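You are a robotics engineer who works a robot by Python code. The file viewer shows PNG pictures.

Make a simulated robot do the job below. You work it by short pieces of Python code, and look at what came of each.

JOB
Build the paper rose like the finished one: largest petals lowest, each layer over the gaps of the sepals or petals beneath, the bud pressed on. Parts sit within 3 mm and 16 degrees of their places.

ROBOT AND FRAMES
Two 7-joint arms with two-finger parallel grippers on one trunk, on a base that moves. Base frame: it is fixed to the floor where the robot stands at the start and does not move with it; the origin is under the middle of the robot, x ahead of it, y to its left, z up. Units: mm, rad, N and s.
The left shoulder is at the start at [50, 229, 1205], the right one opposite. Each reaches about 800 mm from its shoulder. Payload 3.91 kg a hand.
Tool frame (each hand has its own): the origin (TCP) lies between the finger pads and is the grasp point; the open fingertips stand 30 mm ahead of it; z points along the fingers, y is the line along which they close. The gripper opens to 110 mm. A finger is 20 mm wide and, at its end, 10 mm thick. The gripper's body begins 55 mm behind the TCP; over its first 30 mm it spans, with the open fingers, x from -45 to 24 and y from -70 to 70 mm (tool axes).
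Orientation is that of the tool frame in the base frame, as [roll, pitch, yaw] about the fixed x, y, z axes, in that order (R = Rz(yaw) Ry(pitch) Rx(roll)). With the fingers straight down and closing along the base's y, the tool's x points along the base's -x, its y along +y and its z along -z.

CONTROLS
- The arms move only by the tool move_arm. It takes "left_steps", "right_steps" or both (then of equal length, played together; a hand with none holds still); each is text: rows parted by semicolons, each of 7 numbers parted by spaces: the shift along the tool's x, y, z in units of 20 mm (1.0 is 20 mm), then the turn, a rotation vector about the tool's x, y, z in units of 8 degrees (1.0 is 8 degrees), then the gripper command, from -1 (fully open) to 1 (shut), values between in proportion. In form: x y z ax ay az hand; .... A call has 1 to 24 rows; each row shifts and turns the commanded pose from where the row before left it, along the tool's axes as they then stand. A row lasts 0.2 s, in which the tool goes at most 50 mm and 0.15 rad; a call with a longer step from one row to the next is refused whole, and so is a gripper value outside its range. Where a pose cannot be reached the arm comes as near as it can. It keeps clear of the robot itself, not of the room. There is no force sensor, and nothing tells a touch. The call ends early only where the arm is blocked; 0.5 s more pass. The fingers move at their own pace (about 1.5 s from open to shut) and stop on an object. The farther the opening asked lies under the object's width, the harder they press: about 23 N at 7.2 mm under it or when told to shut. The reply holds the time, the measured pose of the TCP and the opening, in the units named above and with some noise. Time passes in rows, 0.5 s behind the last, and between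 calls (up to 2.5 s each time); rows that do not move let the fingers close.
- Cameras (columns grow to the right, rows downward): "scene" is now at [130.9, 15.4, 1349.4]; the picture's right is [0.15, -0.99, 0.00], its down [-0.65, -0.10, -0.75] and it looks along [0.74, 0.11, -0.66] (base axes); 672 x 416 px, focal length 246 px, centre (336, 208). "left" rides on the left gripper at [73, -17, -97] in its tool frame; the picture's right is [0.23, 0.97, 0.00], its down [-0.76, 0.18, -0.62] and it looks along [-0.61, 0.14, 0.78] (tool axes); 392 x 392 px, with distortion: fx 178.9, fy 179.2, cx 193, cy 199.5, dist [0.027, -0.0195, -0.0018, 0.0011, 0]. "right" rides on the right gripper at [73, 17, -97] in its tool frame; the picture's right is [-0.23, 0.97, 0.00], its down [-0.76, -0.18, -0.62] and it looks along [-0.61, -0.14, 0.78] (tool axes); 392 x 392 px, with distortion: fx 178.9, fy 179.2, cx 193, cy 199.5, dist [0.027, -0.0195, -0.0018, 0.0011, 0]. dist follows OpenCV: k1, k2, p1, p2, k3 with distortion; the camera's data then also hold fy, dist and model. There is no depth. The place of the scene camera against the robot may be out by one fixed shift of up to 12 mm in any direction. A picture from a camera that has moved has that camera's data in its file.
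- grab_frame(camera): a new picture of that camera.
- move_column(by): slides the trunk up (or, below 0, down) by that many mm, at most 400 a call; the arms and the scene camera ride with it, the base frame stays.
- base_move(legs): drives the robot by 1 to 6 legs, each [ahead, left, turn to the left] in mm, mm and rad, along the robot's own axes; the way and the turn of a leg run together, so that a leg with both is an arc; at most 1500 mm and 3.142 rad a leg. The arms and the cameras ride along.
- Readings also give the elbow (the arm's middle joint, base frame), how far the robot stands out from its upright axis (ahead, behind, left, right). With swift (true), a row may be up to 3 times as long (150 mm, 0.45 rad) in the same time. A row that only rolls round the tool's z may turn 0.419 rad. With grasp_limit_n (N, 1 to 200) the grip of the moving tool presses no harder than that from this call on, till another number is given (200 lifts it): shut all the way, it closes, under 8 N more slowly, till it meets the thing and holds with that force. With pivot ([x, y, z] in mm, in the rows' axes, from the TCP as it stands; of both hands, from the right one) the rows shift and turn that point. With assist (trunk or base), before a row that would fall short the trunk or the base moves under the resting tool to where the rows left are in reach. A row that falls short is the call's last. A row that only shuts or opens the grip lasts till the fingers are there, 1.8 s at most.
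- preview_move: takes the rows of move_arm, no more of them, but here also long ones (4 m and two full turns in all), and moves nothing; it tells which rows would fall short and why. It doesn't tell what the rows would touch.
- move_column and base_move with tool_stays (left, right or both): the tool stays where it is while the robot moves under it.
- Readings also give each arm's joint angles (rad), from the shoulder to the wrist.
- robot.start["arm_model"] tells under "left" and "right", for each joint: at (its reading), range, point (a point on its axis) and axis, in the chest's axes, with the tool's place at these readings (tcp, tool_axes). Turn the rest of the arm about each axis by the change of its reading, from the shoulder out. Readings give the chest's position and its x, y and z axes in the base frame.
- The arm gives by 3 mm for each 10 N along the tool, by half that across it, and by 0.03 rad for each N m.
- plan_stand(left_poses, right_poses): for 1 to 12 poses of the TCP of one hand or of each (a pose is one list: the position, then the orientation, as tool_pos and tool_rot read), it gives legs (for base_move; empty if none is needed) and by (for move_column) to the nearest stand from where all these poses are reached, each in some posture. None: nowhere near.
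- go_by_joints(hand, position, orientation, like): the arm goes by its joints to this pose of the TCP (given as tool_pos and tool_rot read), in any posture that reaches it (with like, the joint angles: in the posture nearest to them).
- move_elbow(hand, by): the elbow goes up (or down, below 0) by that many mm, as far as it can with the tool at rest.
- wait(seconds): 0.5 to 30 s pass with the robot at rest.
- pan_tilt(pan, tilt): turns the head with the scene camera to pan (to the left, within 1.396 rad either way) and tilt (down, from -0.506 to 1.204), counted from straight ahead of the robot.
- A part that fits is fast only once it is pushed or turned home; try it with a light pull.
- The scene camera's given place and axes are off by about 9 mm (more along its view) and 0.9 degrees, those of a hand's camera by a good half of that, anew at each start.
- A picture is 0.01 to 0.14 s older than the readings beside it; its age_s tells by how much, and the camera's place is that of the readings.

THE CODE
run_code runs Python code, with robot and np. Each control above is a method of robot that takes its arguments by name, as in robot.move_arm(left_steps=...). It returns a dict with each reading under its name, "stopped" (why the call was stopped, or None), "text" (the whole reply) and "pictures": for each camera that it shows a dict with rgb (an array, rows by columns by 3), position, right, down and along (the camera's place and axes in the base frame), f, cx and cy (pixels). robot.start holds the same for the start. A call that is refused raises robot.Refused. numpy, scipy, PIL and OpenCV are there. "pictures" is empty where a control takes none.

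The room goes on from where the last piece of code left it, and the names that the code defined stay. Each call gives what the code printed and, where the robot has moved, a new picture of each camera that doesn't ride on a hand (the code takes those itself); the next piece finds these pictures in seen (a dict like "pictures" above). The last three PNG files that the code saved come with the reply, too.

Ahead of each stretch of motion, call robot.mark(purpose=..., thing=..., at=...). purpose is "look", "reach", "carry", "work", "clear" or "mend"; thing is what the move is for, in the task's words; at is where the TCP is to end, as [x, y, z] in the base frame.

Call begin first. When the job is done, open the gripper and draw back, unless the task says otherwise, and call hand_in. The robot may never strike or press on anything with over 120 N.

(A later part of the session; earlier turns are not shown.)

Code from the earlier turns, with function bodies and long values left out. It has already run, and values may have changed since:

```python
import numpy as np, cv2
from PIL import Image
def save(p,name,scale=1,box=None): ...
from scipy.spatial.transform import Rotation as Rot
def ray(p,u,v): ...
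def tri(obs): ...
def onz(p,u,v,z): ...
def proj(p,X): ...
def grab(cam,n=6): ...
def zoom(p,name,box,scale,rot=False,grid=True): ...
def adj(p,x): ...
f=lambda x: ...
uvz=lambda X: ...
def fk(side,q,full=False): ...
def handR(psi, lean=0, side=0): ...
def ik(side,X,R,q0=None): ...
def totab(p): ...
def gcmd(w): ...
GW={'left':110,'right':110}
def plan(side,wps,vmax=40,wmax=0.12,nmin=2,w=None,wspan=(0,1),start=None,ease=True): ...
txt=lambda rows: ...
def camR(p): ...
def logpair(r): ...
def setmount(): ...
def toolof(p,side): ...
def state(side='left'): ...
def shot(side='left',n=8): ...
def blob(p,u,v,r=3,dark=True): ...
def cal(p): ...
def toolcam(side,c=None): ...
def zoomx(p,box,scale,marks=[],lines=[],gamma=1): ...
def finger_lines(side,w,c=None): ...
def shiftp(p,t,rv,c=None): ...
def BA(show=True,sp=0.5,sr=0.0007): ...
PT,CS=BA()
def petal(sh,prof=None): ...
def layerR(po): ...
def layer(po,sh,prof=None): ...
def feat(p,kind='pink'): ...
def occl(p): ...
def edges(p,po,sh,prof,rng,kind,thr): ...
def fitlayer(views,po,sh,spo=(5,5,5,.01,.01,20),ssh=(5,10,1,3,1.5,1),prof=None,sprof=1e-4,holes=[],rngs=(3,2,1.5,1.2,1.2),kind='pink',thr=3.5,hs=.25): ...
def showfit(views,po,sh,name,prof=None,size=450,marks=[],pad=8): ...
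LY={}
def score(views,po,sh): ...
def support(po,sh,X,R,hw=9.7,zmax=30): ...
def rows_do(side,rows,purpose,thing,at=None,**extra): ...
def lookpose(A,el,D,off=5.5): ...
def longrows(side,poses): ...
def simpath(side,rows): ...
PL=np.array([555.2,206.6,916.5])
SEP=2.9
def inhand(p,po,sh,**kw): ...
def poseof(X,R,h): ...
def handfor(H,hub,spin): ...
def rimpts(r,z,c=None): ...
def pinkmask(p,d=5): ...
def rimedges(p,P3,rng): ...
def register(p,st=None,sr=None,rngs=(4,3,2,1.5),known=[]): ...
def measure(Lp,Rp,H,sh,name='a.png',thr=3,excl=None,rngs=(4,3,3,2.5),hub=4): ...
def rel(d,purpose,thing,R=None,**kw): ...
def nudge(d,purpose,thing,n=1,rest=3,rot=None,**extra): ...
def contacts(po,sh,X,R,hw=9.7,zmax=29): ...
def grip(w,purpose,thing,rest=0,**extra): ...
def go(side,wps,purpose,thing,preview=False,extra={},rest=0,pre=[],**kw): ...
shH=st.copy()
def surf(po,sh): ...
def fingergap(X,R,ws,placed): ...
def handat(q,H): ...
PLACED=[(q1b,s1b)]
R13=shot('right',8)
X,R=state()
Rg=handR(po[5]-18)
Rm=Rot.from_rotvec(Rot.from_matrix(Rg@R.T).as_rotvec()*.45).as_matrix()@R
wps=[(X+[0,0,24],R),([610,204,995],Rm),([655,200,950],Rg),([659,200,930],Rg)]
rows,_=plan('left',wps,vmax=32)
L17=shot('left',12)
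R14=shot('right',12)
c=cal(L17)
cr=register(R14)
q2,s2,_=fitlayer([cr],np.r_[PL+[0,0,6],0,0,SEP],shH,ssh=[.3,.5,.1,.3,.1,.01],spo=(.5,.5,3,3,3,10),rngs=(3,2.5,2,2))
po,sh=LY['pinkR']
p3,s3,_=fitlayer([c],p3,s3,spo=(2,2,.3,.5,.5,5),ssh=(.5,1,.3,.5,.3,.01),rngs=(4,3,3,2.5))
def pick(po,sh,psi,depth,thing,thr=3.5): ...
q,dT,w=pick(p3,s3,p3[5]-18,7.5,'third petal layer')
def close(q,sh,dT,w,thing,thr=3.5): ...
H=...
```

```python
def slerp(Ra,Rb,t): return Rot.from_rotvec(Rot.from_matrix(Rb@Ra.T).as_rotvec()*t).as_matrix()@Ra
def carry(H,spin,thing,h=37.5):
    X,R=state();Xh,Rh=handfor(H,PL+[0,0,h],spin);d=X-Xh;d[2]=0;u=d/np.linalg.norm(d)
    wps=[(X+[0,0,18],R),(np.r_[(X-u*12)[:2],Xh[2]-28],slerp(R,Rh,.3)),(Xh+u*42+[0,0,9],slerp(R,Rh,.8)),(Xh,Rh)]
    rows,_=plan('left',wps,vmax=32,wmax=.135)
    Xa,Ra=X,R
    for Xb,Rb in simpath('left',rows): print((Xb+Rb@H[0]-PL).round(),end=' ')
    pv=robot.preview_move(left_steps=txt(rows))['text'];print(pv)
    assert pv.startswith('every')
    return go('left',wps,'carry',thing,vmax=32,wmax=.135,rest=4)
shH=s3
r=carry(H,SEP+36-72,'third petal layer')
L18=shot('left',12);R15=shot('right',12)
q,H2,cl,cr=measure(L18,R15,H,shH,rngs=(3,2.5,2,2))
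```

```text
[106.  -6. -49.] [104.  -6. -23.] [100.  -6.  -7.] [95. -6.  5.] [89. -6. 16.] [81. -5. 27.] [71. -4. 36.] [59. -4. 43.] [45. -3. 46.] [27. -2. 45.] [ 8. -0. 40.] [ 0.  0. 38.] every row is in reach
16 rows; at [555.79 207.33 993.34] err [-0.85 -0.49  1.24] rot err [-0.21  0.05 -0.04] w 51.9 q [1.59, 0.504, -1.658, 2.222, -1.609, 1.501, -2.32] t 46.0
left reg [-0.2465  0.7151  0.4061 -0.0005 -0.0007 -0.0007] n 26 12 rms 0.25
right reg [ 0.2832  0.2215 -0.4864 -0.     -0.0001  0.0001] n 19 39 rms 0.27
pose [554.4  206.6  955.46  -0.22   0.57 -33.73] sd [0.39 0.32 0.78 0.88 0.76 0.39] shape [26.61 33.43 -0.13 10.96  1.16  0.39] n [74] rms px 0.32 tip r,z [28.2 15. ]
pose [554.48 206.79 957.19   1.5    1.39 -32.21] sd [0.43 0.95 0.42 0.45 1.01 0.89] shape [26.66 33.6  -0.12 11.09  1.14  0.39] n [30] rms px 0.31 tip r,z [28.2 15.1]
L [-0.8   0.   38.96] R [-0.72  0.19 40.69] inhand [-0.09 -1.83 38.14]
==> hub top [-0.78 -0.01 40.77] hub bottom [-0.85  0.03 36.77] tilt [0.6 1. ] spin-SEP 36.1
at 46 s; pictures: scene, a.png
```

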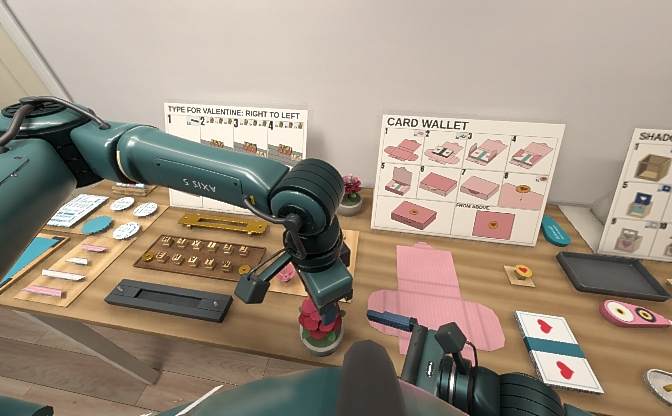

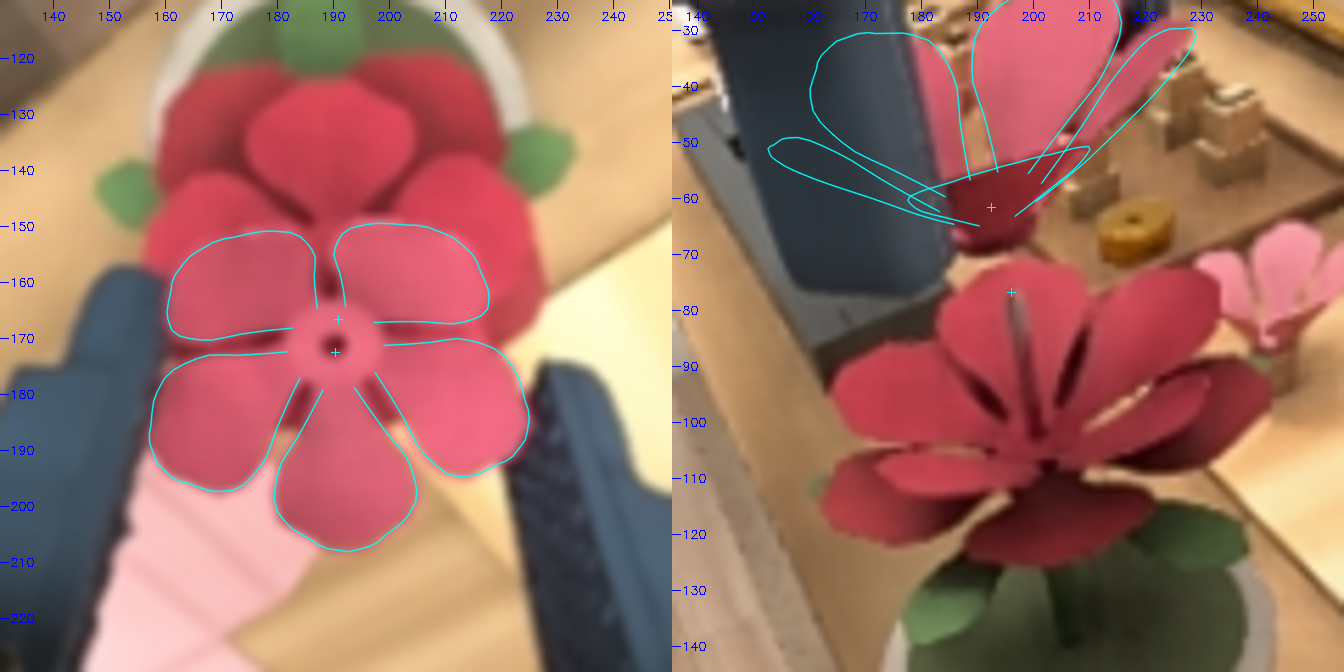

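```python
def hubview(cr,q,name='b.png',r=7,h=4,box=None):
    t=np.linspace(0,2*np.pi,40);ring=lambda r,z:proj(cr,q[:3]+np.c_[r*np.cos(t),r*np.sin(t),z+0*t]@layerR(q).T)
    u,v=proj(cr,q[:3])[0].round().astype(int);box=box or (u-22,v-18,u+22,v+32)
    a=zoomx(cr,box,15,gamma=.8);b=zoomx(cr,box,15,gamma=.8,lines=[ring(r,0),ring(r,-h),proj(cr,[PL+[0,0,10],PL+[0,0,29.5]])])
    Image.fromarray(np.hstack([a,b])).save(name)
hubview(cr,q)
```

```text
at 46 s; pictures: b.png
```

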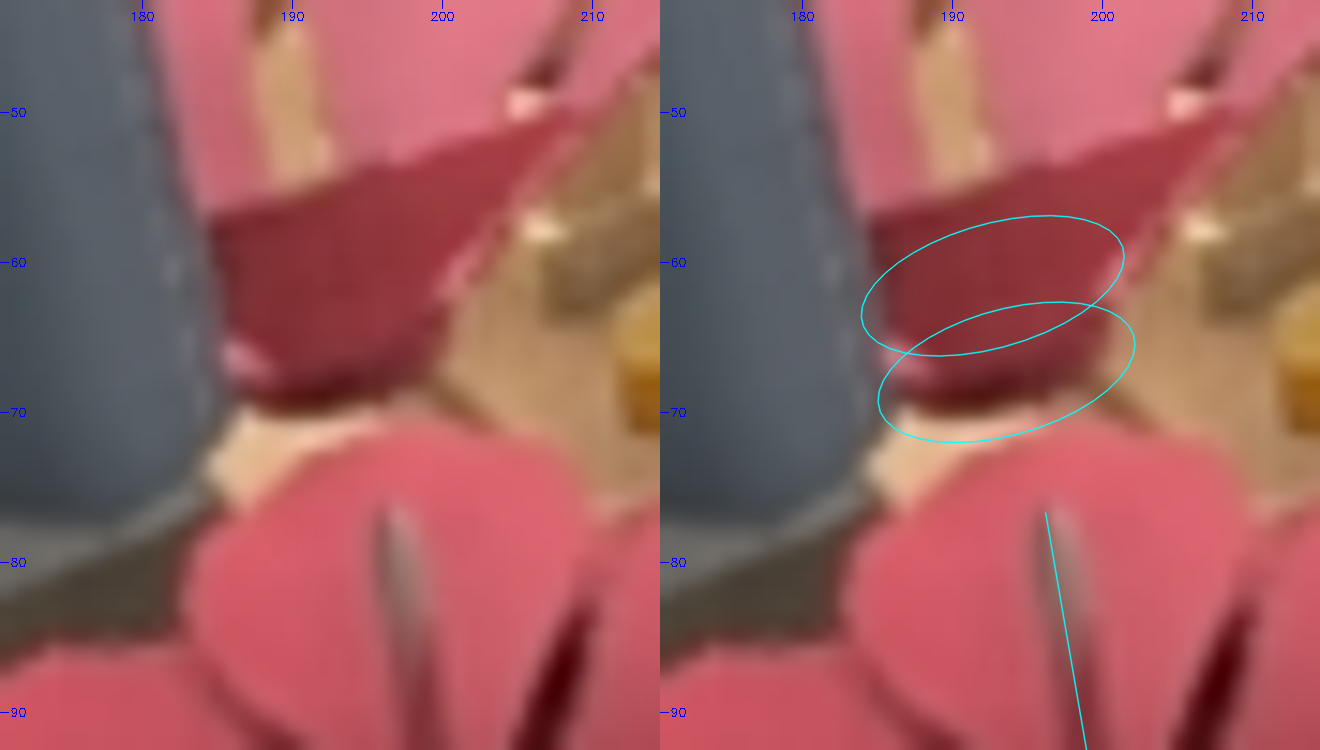

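```python
nudge([.95,-.1,-5.0],'carry','third petal layer',n=2,rest=3)
L19=shot('left',12);R16=shot('right',12)
q,H2,cl,cr=measure(L19,R16,H,shH,rngs=(3,2.5,2,2));hubview(cr,q,r=6,h=3.5)
print('gap',fingergap(*handat(q,H2),(52,58,64),PLACED))
```

```text
stopped None at [557.58 208.07 988.49] w 51.9 t 47.1
left reg [ 0.4905  0.9655  0.4489 -0.0001 -0.0004 -0.    ] n 14 14 rms 0.2
right reg [ 0.2674  0.2964 -0.6215 -0.0001 -0.0001  0.    ] n 20 39 rms 0.31
pose [556.83 207.67 950.57   0.37   0.71 -33.4 ] sd [0.38 0.31 0.78 0.66 0.6  0.28] shape [26.63 33.47 -0.13 11.13  1.15  0.39] n [91] rms px 0.24 tip r,z [28.2 15.1]
pose [556.79 207.78 952.09   1.04  -1.37 -32.76] sd [0.43 0.93 0.43 0.47 0.86 0.88] shape [26.65 33.43 -0.16 11.05  1.2   0.39] n [40] rms px 0.26 tip r,z [28.2 15.1]
L [ 1.63  1.07 34.07] R [ 1.59  1.18 35.59] inhand [-0.09 -1.94 38.18]
==> hub top [ 1.57  1.12 35.62] hub bottom [ 1.59  1.16 31.62] tilt [ 0.7 -0.3] spin-SEP 36.0
gap 24.613694879360423
at 47 s; pictures: scene, a.png, b.png
```

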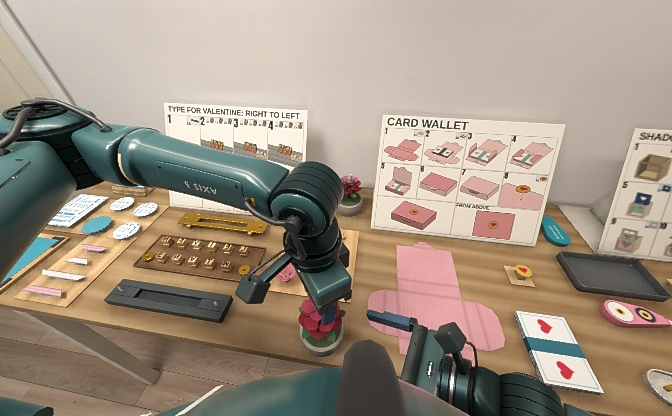

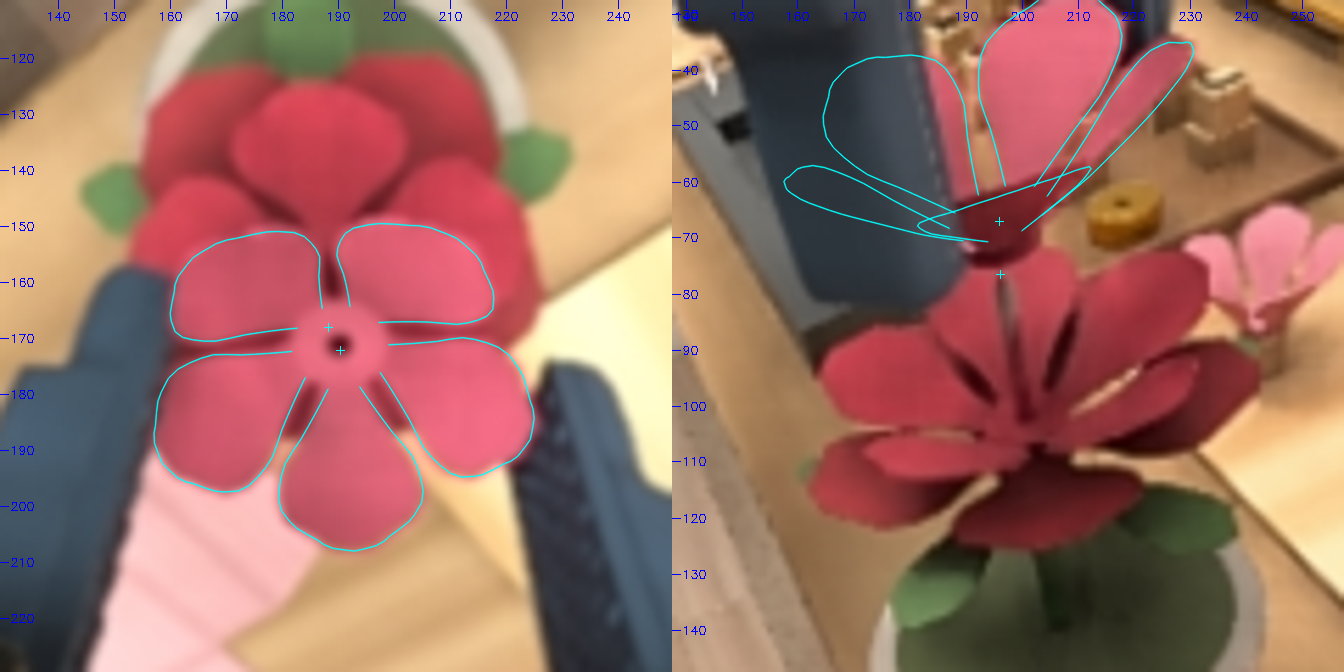

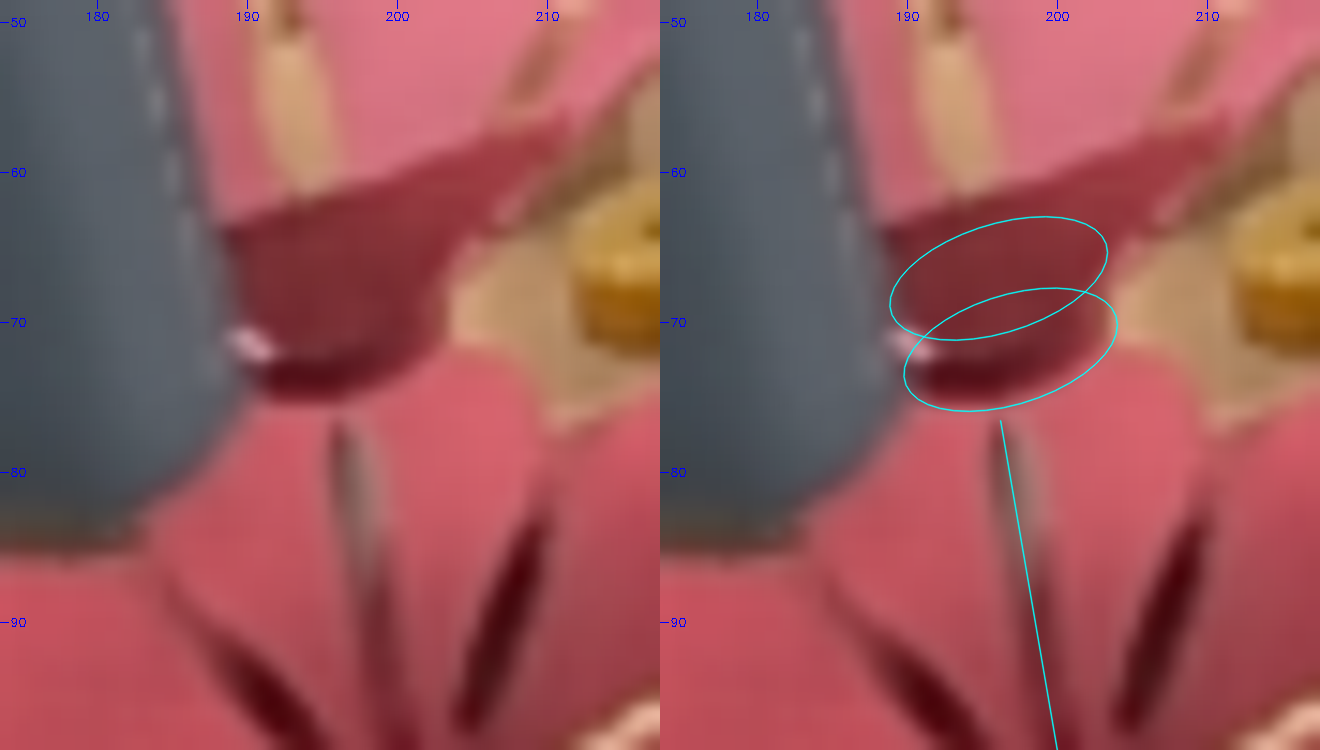

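```python
nudge([-1.2,-.95,0],'carry','third petal layer',n=1,rest=3)
L19=shot('left',12);R16=shot('right',12)
q,H2,cl,cr=measure(L19,R16,H,shH,rngs=(3,2.5,2,2));hubview(cr,q,r=6,h=3.5)
```

```text
stopped None at [556.64 207.4  988.65] w 51.9 t 48.0
left reg [ 0.1349  0.442   0.7195 -0.0005 -0.0007  0.0001] n 14 13 rms 0.25
right reg [ 0.3057  0.2508 -0.5068 -0.0001 -0.0001  0.    ] n 23 39 rms 0.41
pose [555.67 206.5  951.08   0.1   -0.27 -33.57] sd [0.38 0.31 0.77 0.67 0.65 0.31] shape [26.61 33.41 -0.14 11.09  1.16  0.39] n [89] rms px 0.26 tip r,z [28.2 15. ]
pose [555.84 206.41 952.09   0.78  -2.12 -33.18] sd [0.41 0.92 0.43 0.38 0.75 0.82] shape [26.67 33.49 -0.16 11.2   1.25  0.39] n [47] rms px 0.25 tip r,z [28.2 15.1]
L [ 0.47 -0.1  34.58] R [ 0.64 -0.19 35.59] inhand [-0.12 -1.88 38.15]
==> hub top [ 0.63 -0.22 35.6 ] hub bottom [ 0.71 -0.19 31.6 ] tilt [ 0.4 -1.2] spin-SEP 35.7
at 48 s; pictures: scene, a.png, b.png
```

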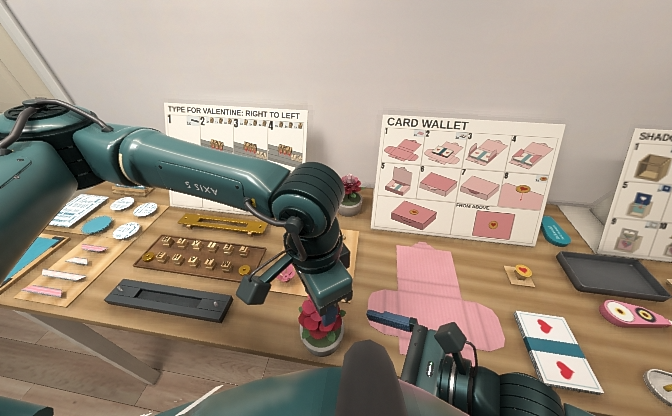

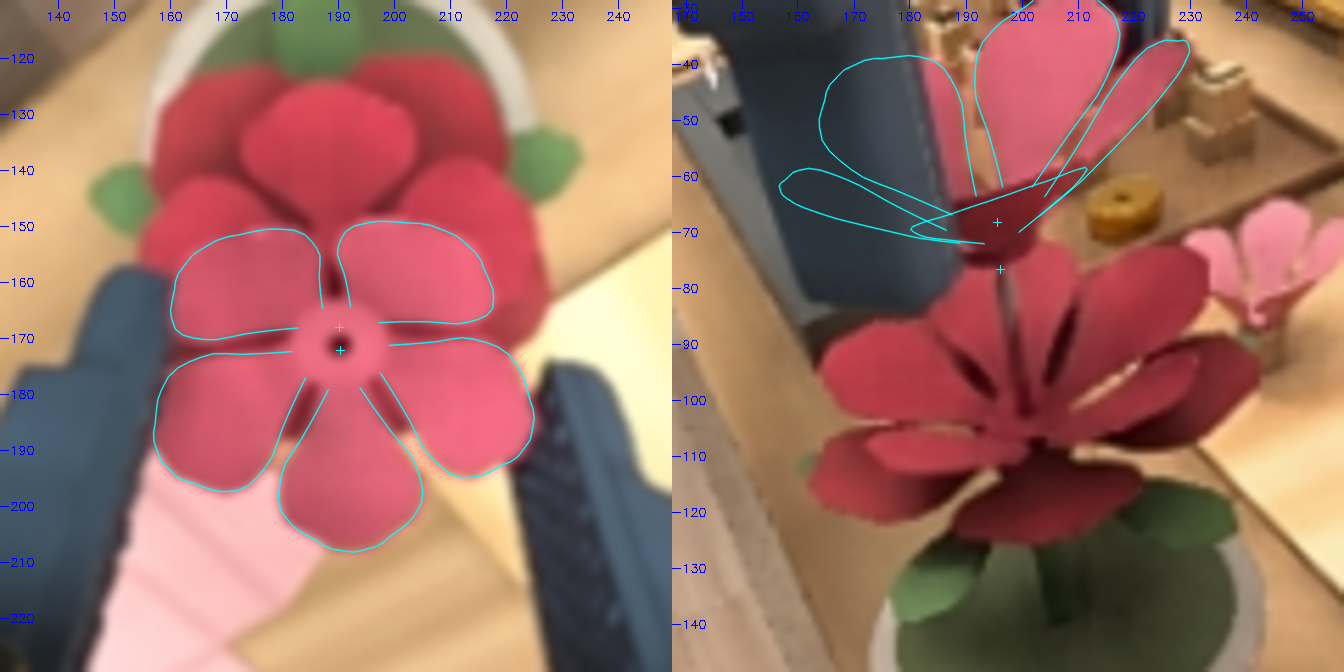

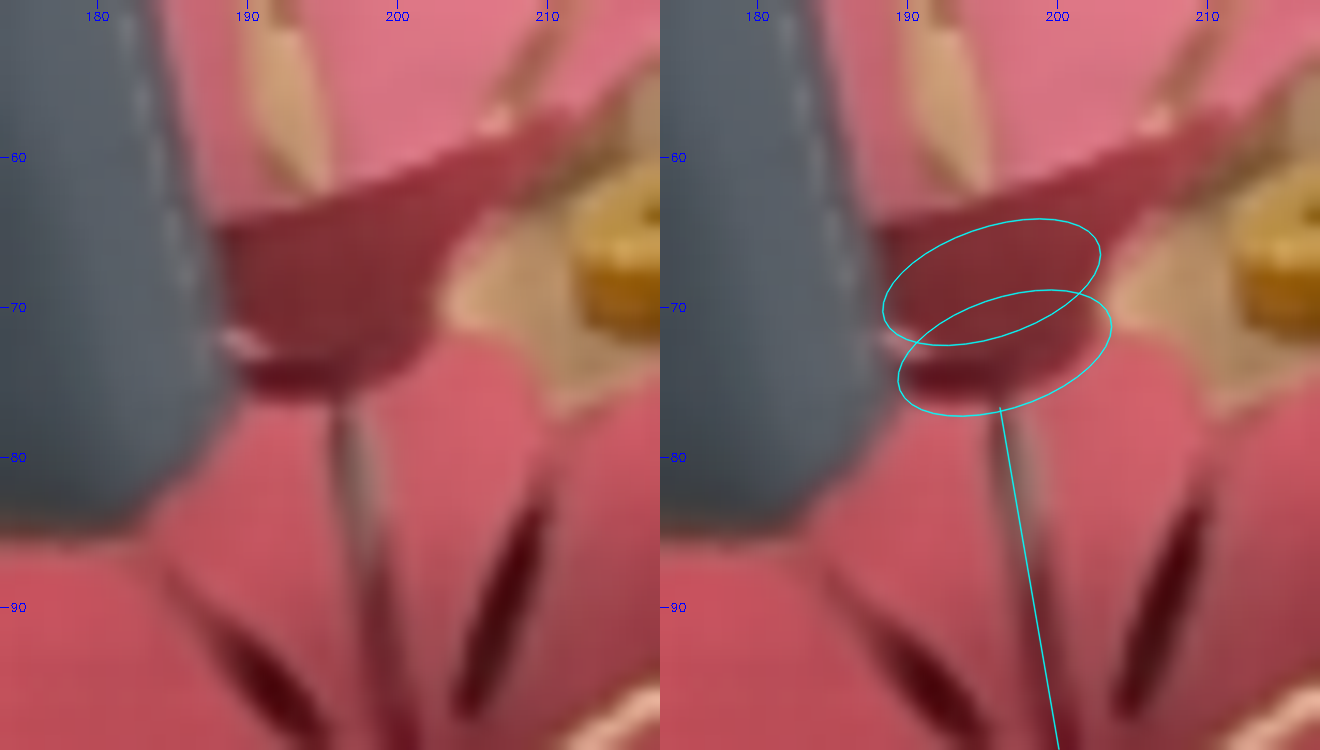

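```python
nudge([-.15,.05,-10],'carry','third petal layer',n=5,rest=1)
L20=shot('left',12);R17=shot('right',12)
q,H2,cl,cr=measure(L20,R17,H,shH,rngs=(2.5,2,2))
print('gap',fingergap(*handat(q,H2),(52,58,64),PLACED))
Image.fromarray(zoomx(L20,(165,150,220,200),14,gamma=.8)).save('b.png')
```

```text
stopped None at [557.26 207.67 978.48] w 51.9 t 49.4
left reg [-0.2963 -0.7104 -0.2679 -0.0006 -0.0005 -0.0004] n 15 15 rms 0.17
right reg [ 0.2103  0.1544 -0.3991 -0.     -0.0001  0.0001] n 16 39 rms 0.3
pose [555.83 205.58 939.82   0.31  -0.76 -33.08] sd [0.39 0.32 0.79 0.64 0.64 0.26] shape [26.59 33.36 -0.15 11.06  1.17  0.39] n [91] rms px 0.29 tip r,z [28.2 15. ]
pose [556.01 205.48 940.19   1.38  -1.13 -31.79] sd [0.53 0.94 0.61 1.47 1.95 1.37] shape [26.76 33.38 -0.11 10.95  1.13  0.39] n [14] rms px 0.42 tip r,z [28.3 15.1]
L [ 0.63 -1.02 23.32] R [ 0.81 -1.12 23.69] inhand [-0.11 -1.83 38.24]
==> hub top [ 0.8  -1.16 23.71] hub bottom [ 0.87 -1.1  19.71] tilt [ 0.8 -0.9] spin-SEP 36.7
gap 12.725336998004423
at 49 s; pictures: scene, a.png, b.png
```

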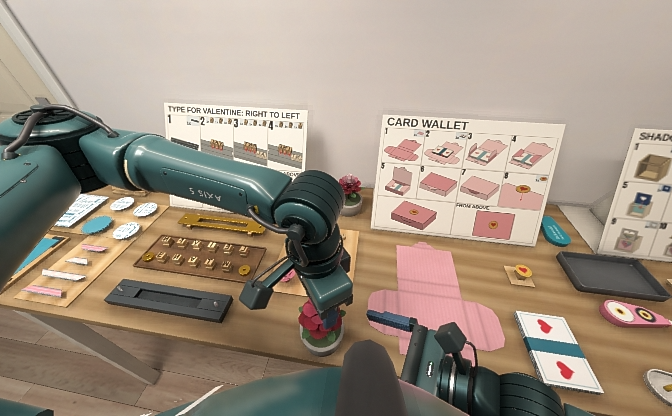

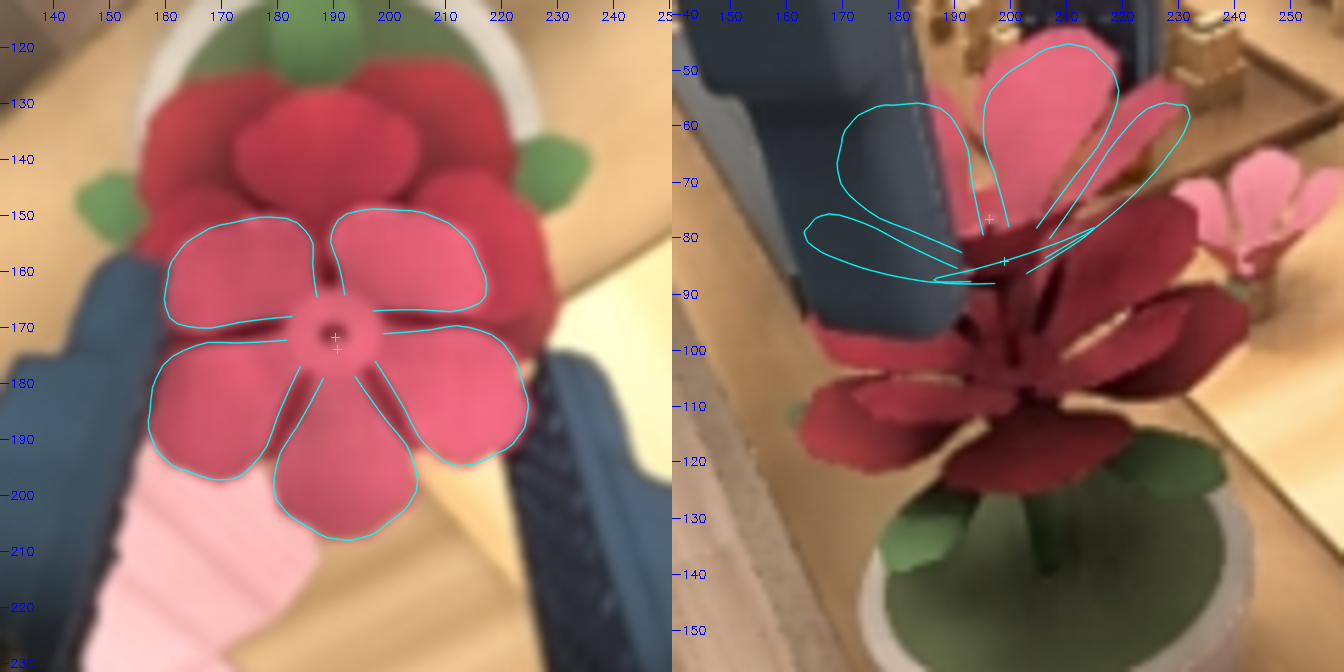

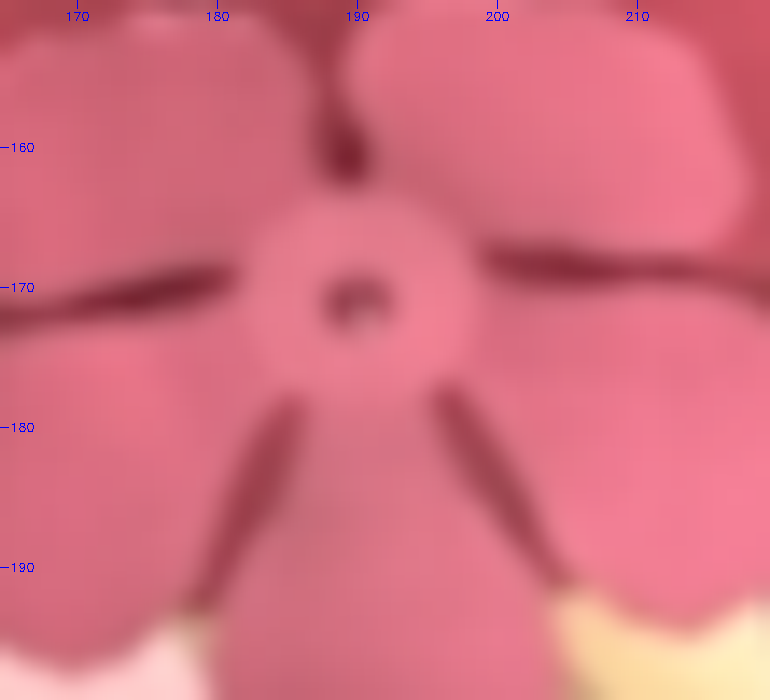

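```python
nudge([-.3,.2,-12.0],'carry','third petal layer',n=3,rest=1)
grip(62,'clear','third petal layer',rest=1)
X,R=state();po,sh=LY['pinkL'];Rg=handR(po[5]-54)
wps=[(X+[0,0,26],R),([615,265,985],slerp(R,Rg,.6)),(po[:3]+[-4,-3,85],Rg),(po[:3]+[-3,-2,68],Rg)]
rows,_=plan('left',wps,vmax=34,wmax=.135)
for Xa,Ra in simpath('left',rows):
    Q=np.array([[x,s*y,30] for x in(-10,10) for y in(31,41) for s in(-1,1)])@Ra.T+Xa
    print((Q[:,2].min()-PL[2]).round(),np.linalg.norm(Q[:,:2]-PL[:2],axis=1).min().round(),end=' | ')
r=go('left',wps,'reach','fourth petal layer',vmax=34,wmax=.135,rest=3,w=58,wspan=(.6,.61))
L21=shot('left',12);R18=shot('right',12);c=cal(L21);cr=register(R18)
q3,s3b,_=fitlayer([cr],np.r_[PL+[0,0,11],0,0,SEP+36],shH,ssh=[.3,.5,.1,.3,.1,.01],spo=(.5,.5,3,3,3,10),rngs=(3,2.5,2,2));print(q3[:3]-PL,(q3[5]-SEP)%72)
p4,s4,_=fitlayer([c,CS['L3'],CS['L2'],CS['R2'],cr],po,sh,spo=(2,2,2,.5,.5,5),ssh=(.5,1,.3,.5,.3,.3),rngs=(4,3,3,2.5))
p4,s4,_=fitlayer([c],p4,s4,spo=(2,2,.3,.5,.5,5),ssh=(.5,1,.3,.5,.3,.01),rngs=(4,3,3,2.5))
Image.fromarray(np.hstack([zoomx(c,(130,100,260,230),5.2,lines=list(proj(c,layer(p4,s4).reshape(-1,3)).reshape(5,-1,2))),zoomx(cr,(135,40,265,170),5.2,lines=list(proj(cr,layer(q3,s3b).reshape(-1,3)).reshape(5,-1,2)))])).save('a.png')
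```

```text
stopped None at [556.8  207.54 965.4 ] w 51.9 t 50.4
stopped None at [556.82 207.45 965.39] w 61.6 t 51.1
31.0 31.0 | 44.0 22.0 | 43.0 7.0 | 42.0 9.0 | 40.0 29.0 | 37.0 52.0 | 28.0 76.0 | 12.0 101.0 | -11.0 111.0 | -20.0 112.0 | 13 rows; at [659.71 309.89 927.47] err [ 0.07 -0.06  1.09] rot err [-0.16 -0.39 -0.19] w 57.5 q [1.471, 0.771, -1.738, 1.944, -1.73, 1.375, -2.004] t 53.8
right reg [ 0.2746  0.6128 -1.0017  0.0001  0.     -0.0002] n 24 39 rms 0.32
pose [555.35 206.41 927.15   0.65   0.1   37.57] sd [0.22 0.51 0.34 0.45 0.38 0.62] shape [26.77 33.56 -0.13 11.22  1.17  0.39] n [55] rms px 0.25 tip r,z [28.3 15.2]
[ 0.1544 -0.1866 10.6502] 34.66857096418853
pose [662.17 312.05 856.26   0.8    0.69  50.94] sd [0.1  0.09 0.42 0.37 0.4  0.21] shape [24.6  44.96 -1.52  9.51  0.32 -0.13] n [65, 79, 72, 67, 55] rms px 0.38 tip r,z [23.4 17.3]
pose [661.74 311.72 856.26   0.7    0.63  50.76] sd [0.22 0.11 0.3  0.4  0.4  0.28] shape [24.41 44.74 -0.81  9.25  0.32 -0.13] n [127] rms px 0.24 tip r,z [23.3 17.1]
at 54 s; pictures: scene, a.png
```

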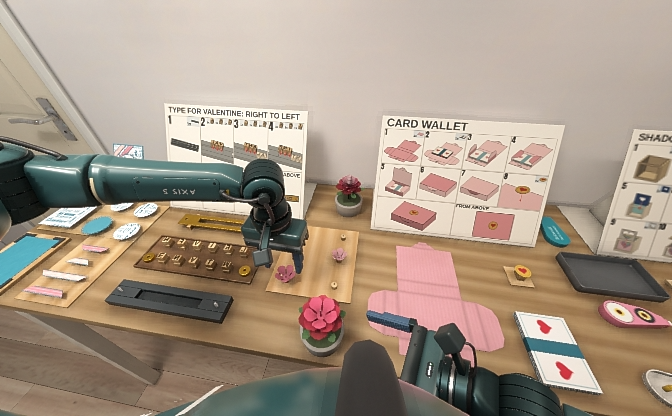

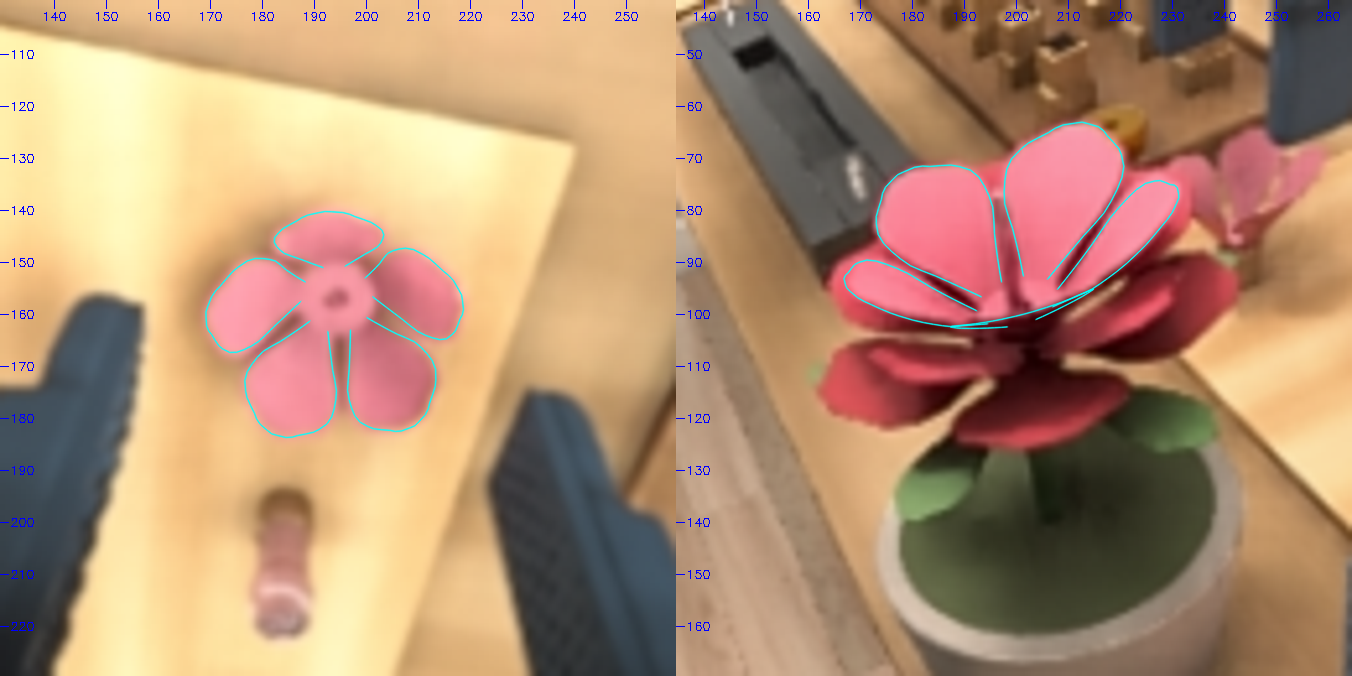

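```python
PLACED.append((q3,s3b));LY['pinkL']=(p4,s4);p4[3:5]=0
q,dT,w=pick(p4,s4,p4[5]-54,10,'fourth petal layer');print(dT)
if np.linalg.norm(dT)<4: H=close(q,s4,dT*.8,w,'fourth petal layer')
```

```text
[(0, [-5.9, 20.6, 25.2]), (1, [5.9, 20.6, 25.2]), (3, [0.0, -23.3, 22.9])] 43.900000000000006
4 rows; at [663.15 309.8  896.32] err [ 1.5  -0.27  0.06] rot err [ 0.18  0.17 -0.05] w 57.5 q [1.415, 0.745, -1.766, 1.892, -1.777, 1.332, -2.016] t 54.7
pose [663.18 311.02 856.31   0.16   0.2   50.73] sd [0.26 0.12 0.37 0.45 0.41 0.26] shape [24.41 44.74 -0.81  9.25  0.32 -0.13] n [135] rms px 0.32 tip r,z [23.3 17.1]
[(0, [-6.0, 21.7, 25.3]), (1, [5.8, 21.7, 25.3]), (3, [-0.1, -22.2, 23.0])] hub in tool [-0.08  1.1  40.02]
[-0.0825 -0.55    0.    ]
stopped None at [663.08 309.77 896.24] w 42.7 t 56.5
pose [663.39 311.65 856.17  -0.1   -0.03  50.59] sd [0.35 0.14 0.5  0.58 0.52 0.29] shape [24.41 44.74 -0.81  9.25  0.32 -0.13] n [100] rms px 0.31 tip r,z [23.3 17.1]
[-0.316   1.769  40.0826] [(0, [-6.2, 22.4, 25.4]), (1, [5.6, 22.4, 25.4]), (3, [-0.2, -21.5, 22.9])]
at 57 s; pictures: scene, a.png, b.png
```

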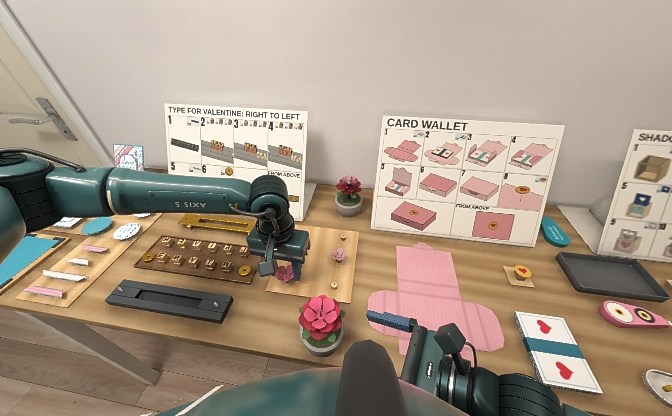

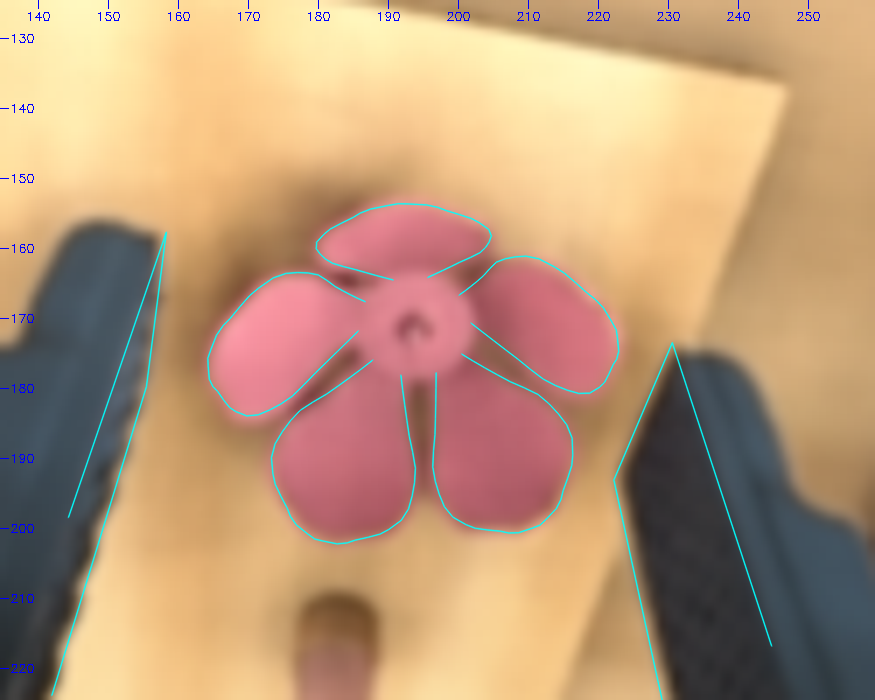

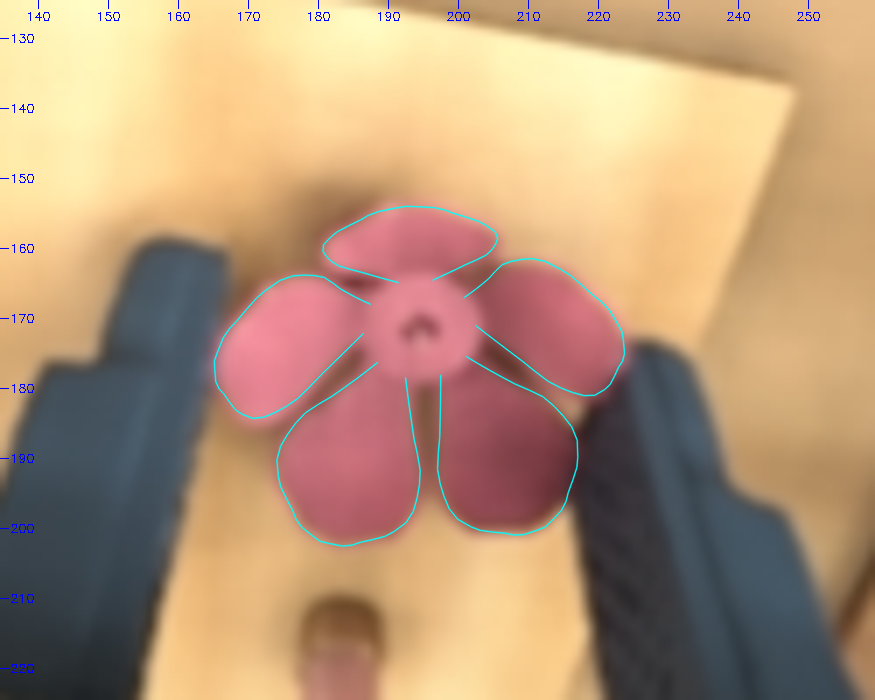

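```python
def carry(H,spin,thing,h=35.5):
    X,R=state();Xh,Rh=handfor(H,PL+[0,0,h],spin);d=X-Xh;d[2]=0;u=d/np.linalg.norm(d)
    wps=[(X+[0,0,18],R),(np.r_[(X-u*22)[:2],Xh[2]-25],slerp(R,Rh,.3)),(Xh+u*48+[0,0,16],slerp(R,Rh,.8)),(Xh+u*2+[0,0,10],Rh),(Xh,Rh)]
    rows,_=plan('left',wps,vmax=30,wmax=.135)
    for Xb,Rb in simpath('left',rows): print((Xb+Rb@H[0]-PL).round(),end=' ')
    pv=robot.preview_move(left_steps=txt(rows))['text'];print(pv)
    assert pv.startswith('every')
    return go('left',wps,'carry',thing,vmax=30,wmax=.135,rest=4)
shH=s4
r=carry(H,SEP-.5,'fourth petal layer')
L22=shot('left',12);R19=shot('right',12)
q,H2,cl,cr=measure(L22,R19,H,shH,rngs=(4,3,2.5,2));hubview(cr,q,r=6,h=3.5)
```

```text
[108. 105. -49.] [106. 103. -24.] [99. 96. -1.] [89. 86. 16.] [74. 71. 33.] [56. 54. 45.] [36. 35. 51.] [16. 15. 50.] [ 1.  1. 44.] [-0. -0. 36.] every row is in reach
14 rows; at [551.88 203.88 992.01] err [-1.67 -1.64 -0.06] rot err [-0.04  0.24  0.13] w 42.7 q [1.569, 0.487, -1.665, 2.22, -1.625, 1.503, -2.304] t 59.4
left reg [-0.0133  0.785   0.4241 -0.0005 -0.0006 -0.0005] n 19 13 rms 0.25
right reg [ 0.2365  0.1573 -0.4368  0.     -0.0001  0.0001] n 21 39 rms 0.26
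pose [553.55 205.43 952.17  -1.65   0.01   2.17] sd [0.46 0.4  0.84 1.52 1.59 0.87] shape [24.29 44.77 -0.79  9.36  0.32 -0.13] n [41] rms px 0.25 tip r,z [23.2 17. ]
pose [552.74 205.44 955.1   -0.9    1.27   2.46] sd [0.49 0.94 0.42 0.53 0.93 1.08] shape [24.54 44.74 -0.84  9.14  0.36 -0.13] n [34] rms px 0.34 tip r,z [23.4 17.2]
L [-1.65 -1.17 35.67] R [-2.46 -1.16 38.6 ] inhand [-0.52  1.75 40.13]
==> hub top [-2.31 -0.69 38.4 ] hub bottom [-2.36 -0.77 34.4 ] tilt [-1.3  0.6] spin-SEP 71.4
at 59 s; pictures: scene, a.png, b.png
```

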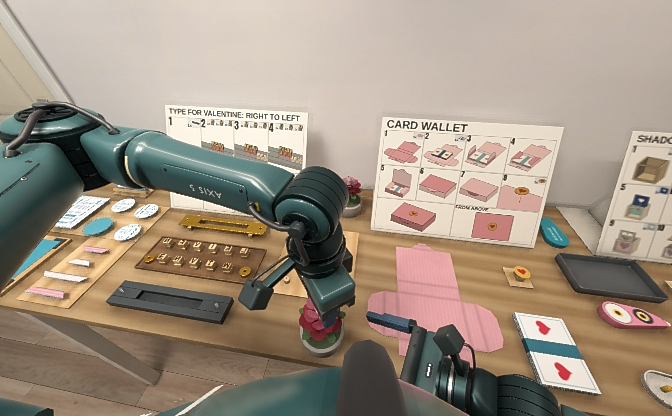

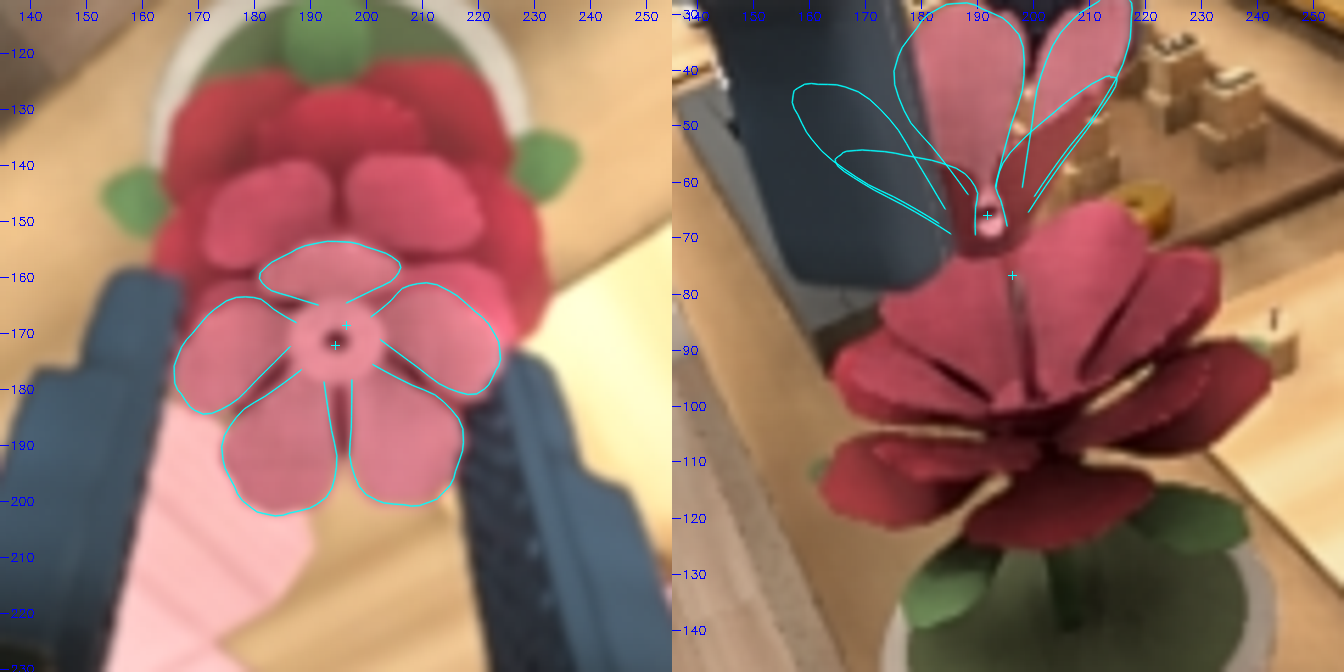

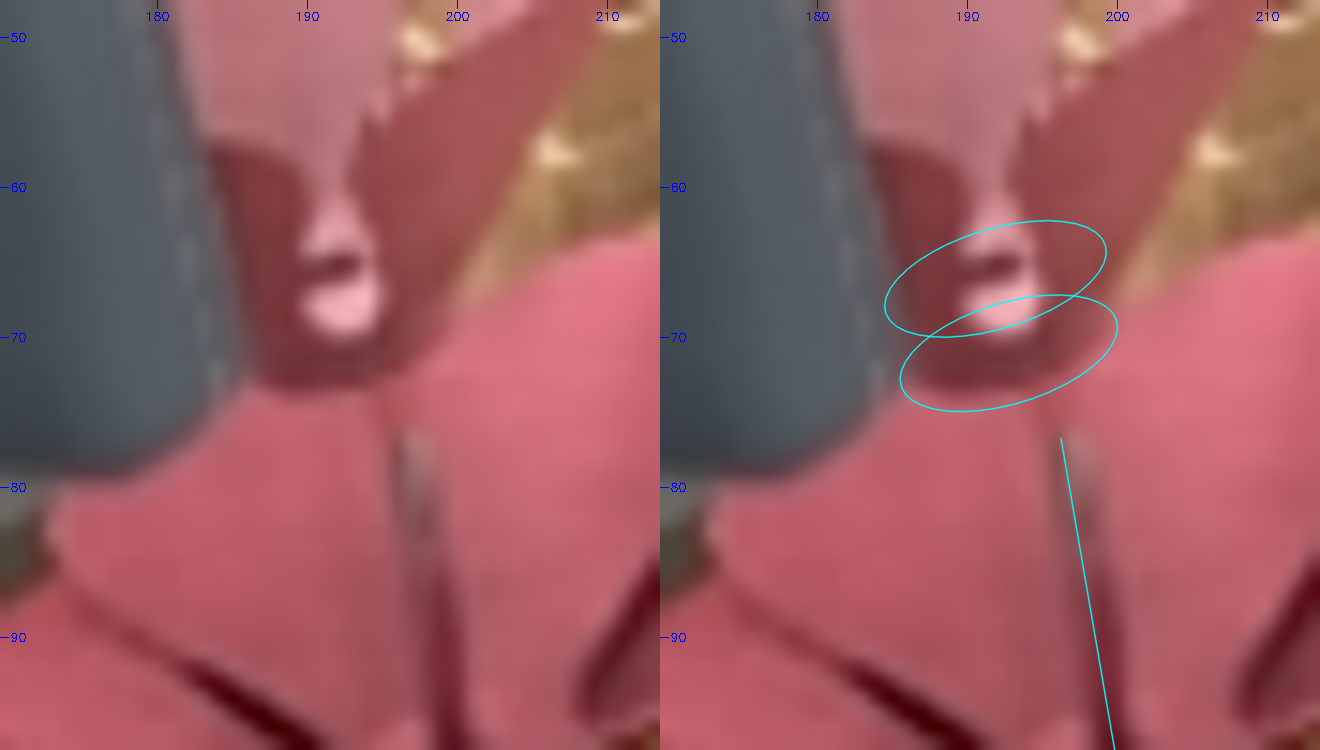

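```python
robot.wait(seconds=1.0);print(state()[0])
L22=shot('left',12);R19=shot('right',12)
q,H2,cl,cr=measure(L22,R19,H,shH,rngs=(4,3,2.5,2));hubview(cr,q,r=6,h=3.5)
```

```text
[551.9749 204.0208 992.0168]
left reg [-0.0182  0.8845  1.1293 -0.0006 -0.0006  0.0002] n 19 13 rms 0.24
right reg [ 0.2535 -0.0278 -0.1964  0.     -0.0001  0.0001] n 21 39 rms 0.35
pose [553.66 205.65 952.82  -1.73  -0.29   2.5 ] sd [0.48 0.4  0.84 1.45 1.61 0.83] shape [24.29 44.74 -0.8   9.34  0.32 -0.13] n [39] rms px 0.21 tip r,z [23.3 17. ]
pose [553.58 205.5  955.35  -1.51  -0.67   4.02] sd [0.47 0.96 0.41 0.47 1.09 0.69] shape [24.48 44.75 -0.83  9.46  0.36 -0.13] n [29] rms px 0.24 tip r,z [23.4 17.1]
L [-1.54 -0.95 36.32] R [-1.62 -1.1  38.85] inhand [-0.57  1.72 40.18]
==> hub top [-1.57 -0.93 38.78] hub bottom [-1.53 -1.05 34.78] tilt [-1.6 -0.5] spin-SEP 0.4
at 60 s; pictures: scene, a.png, b.png
```

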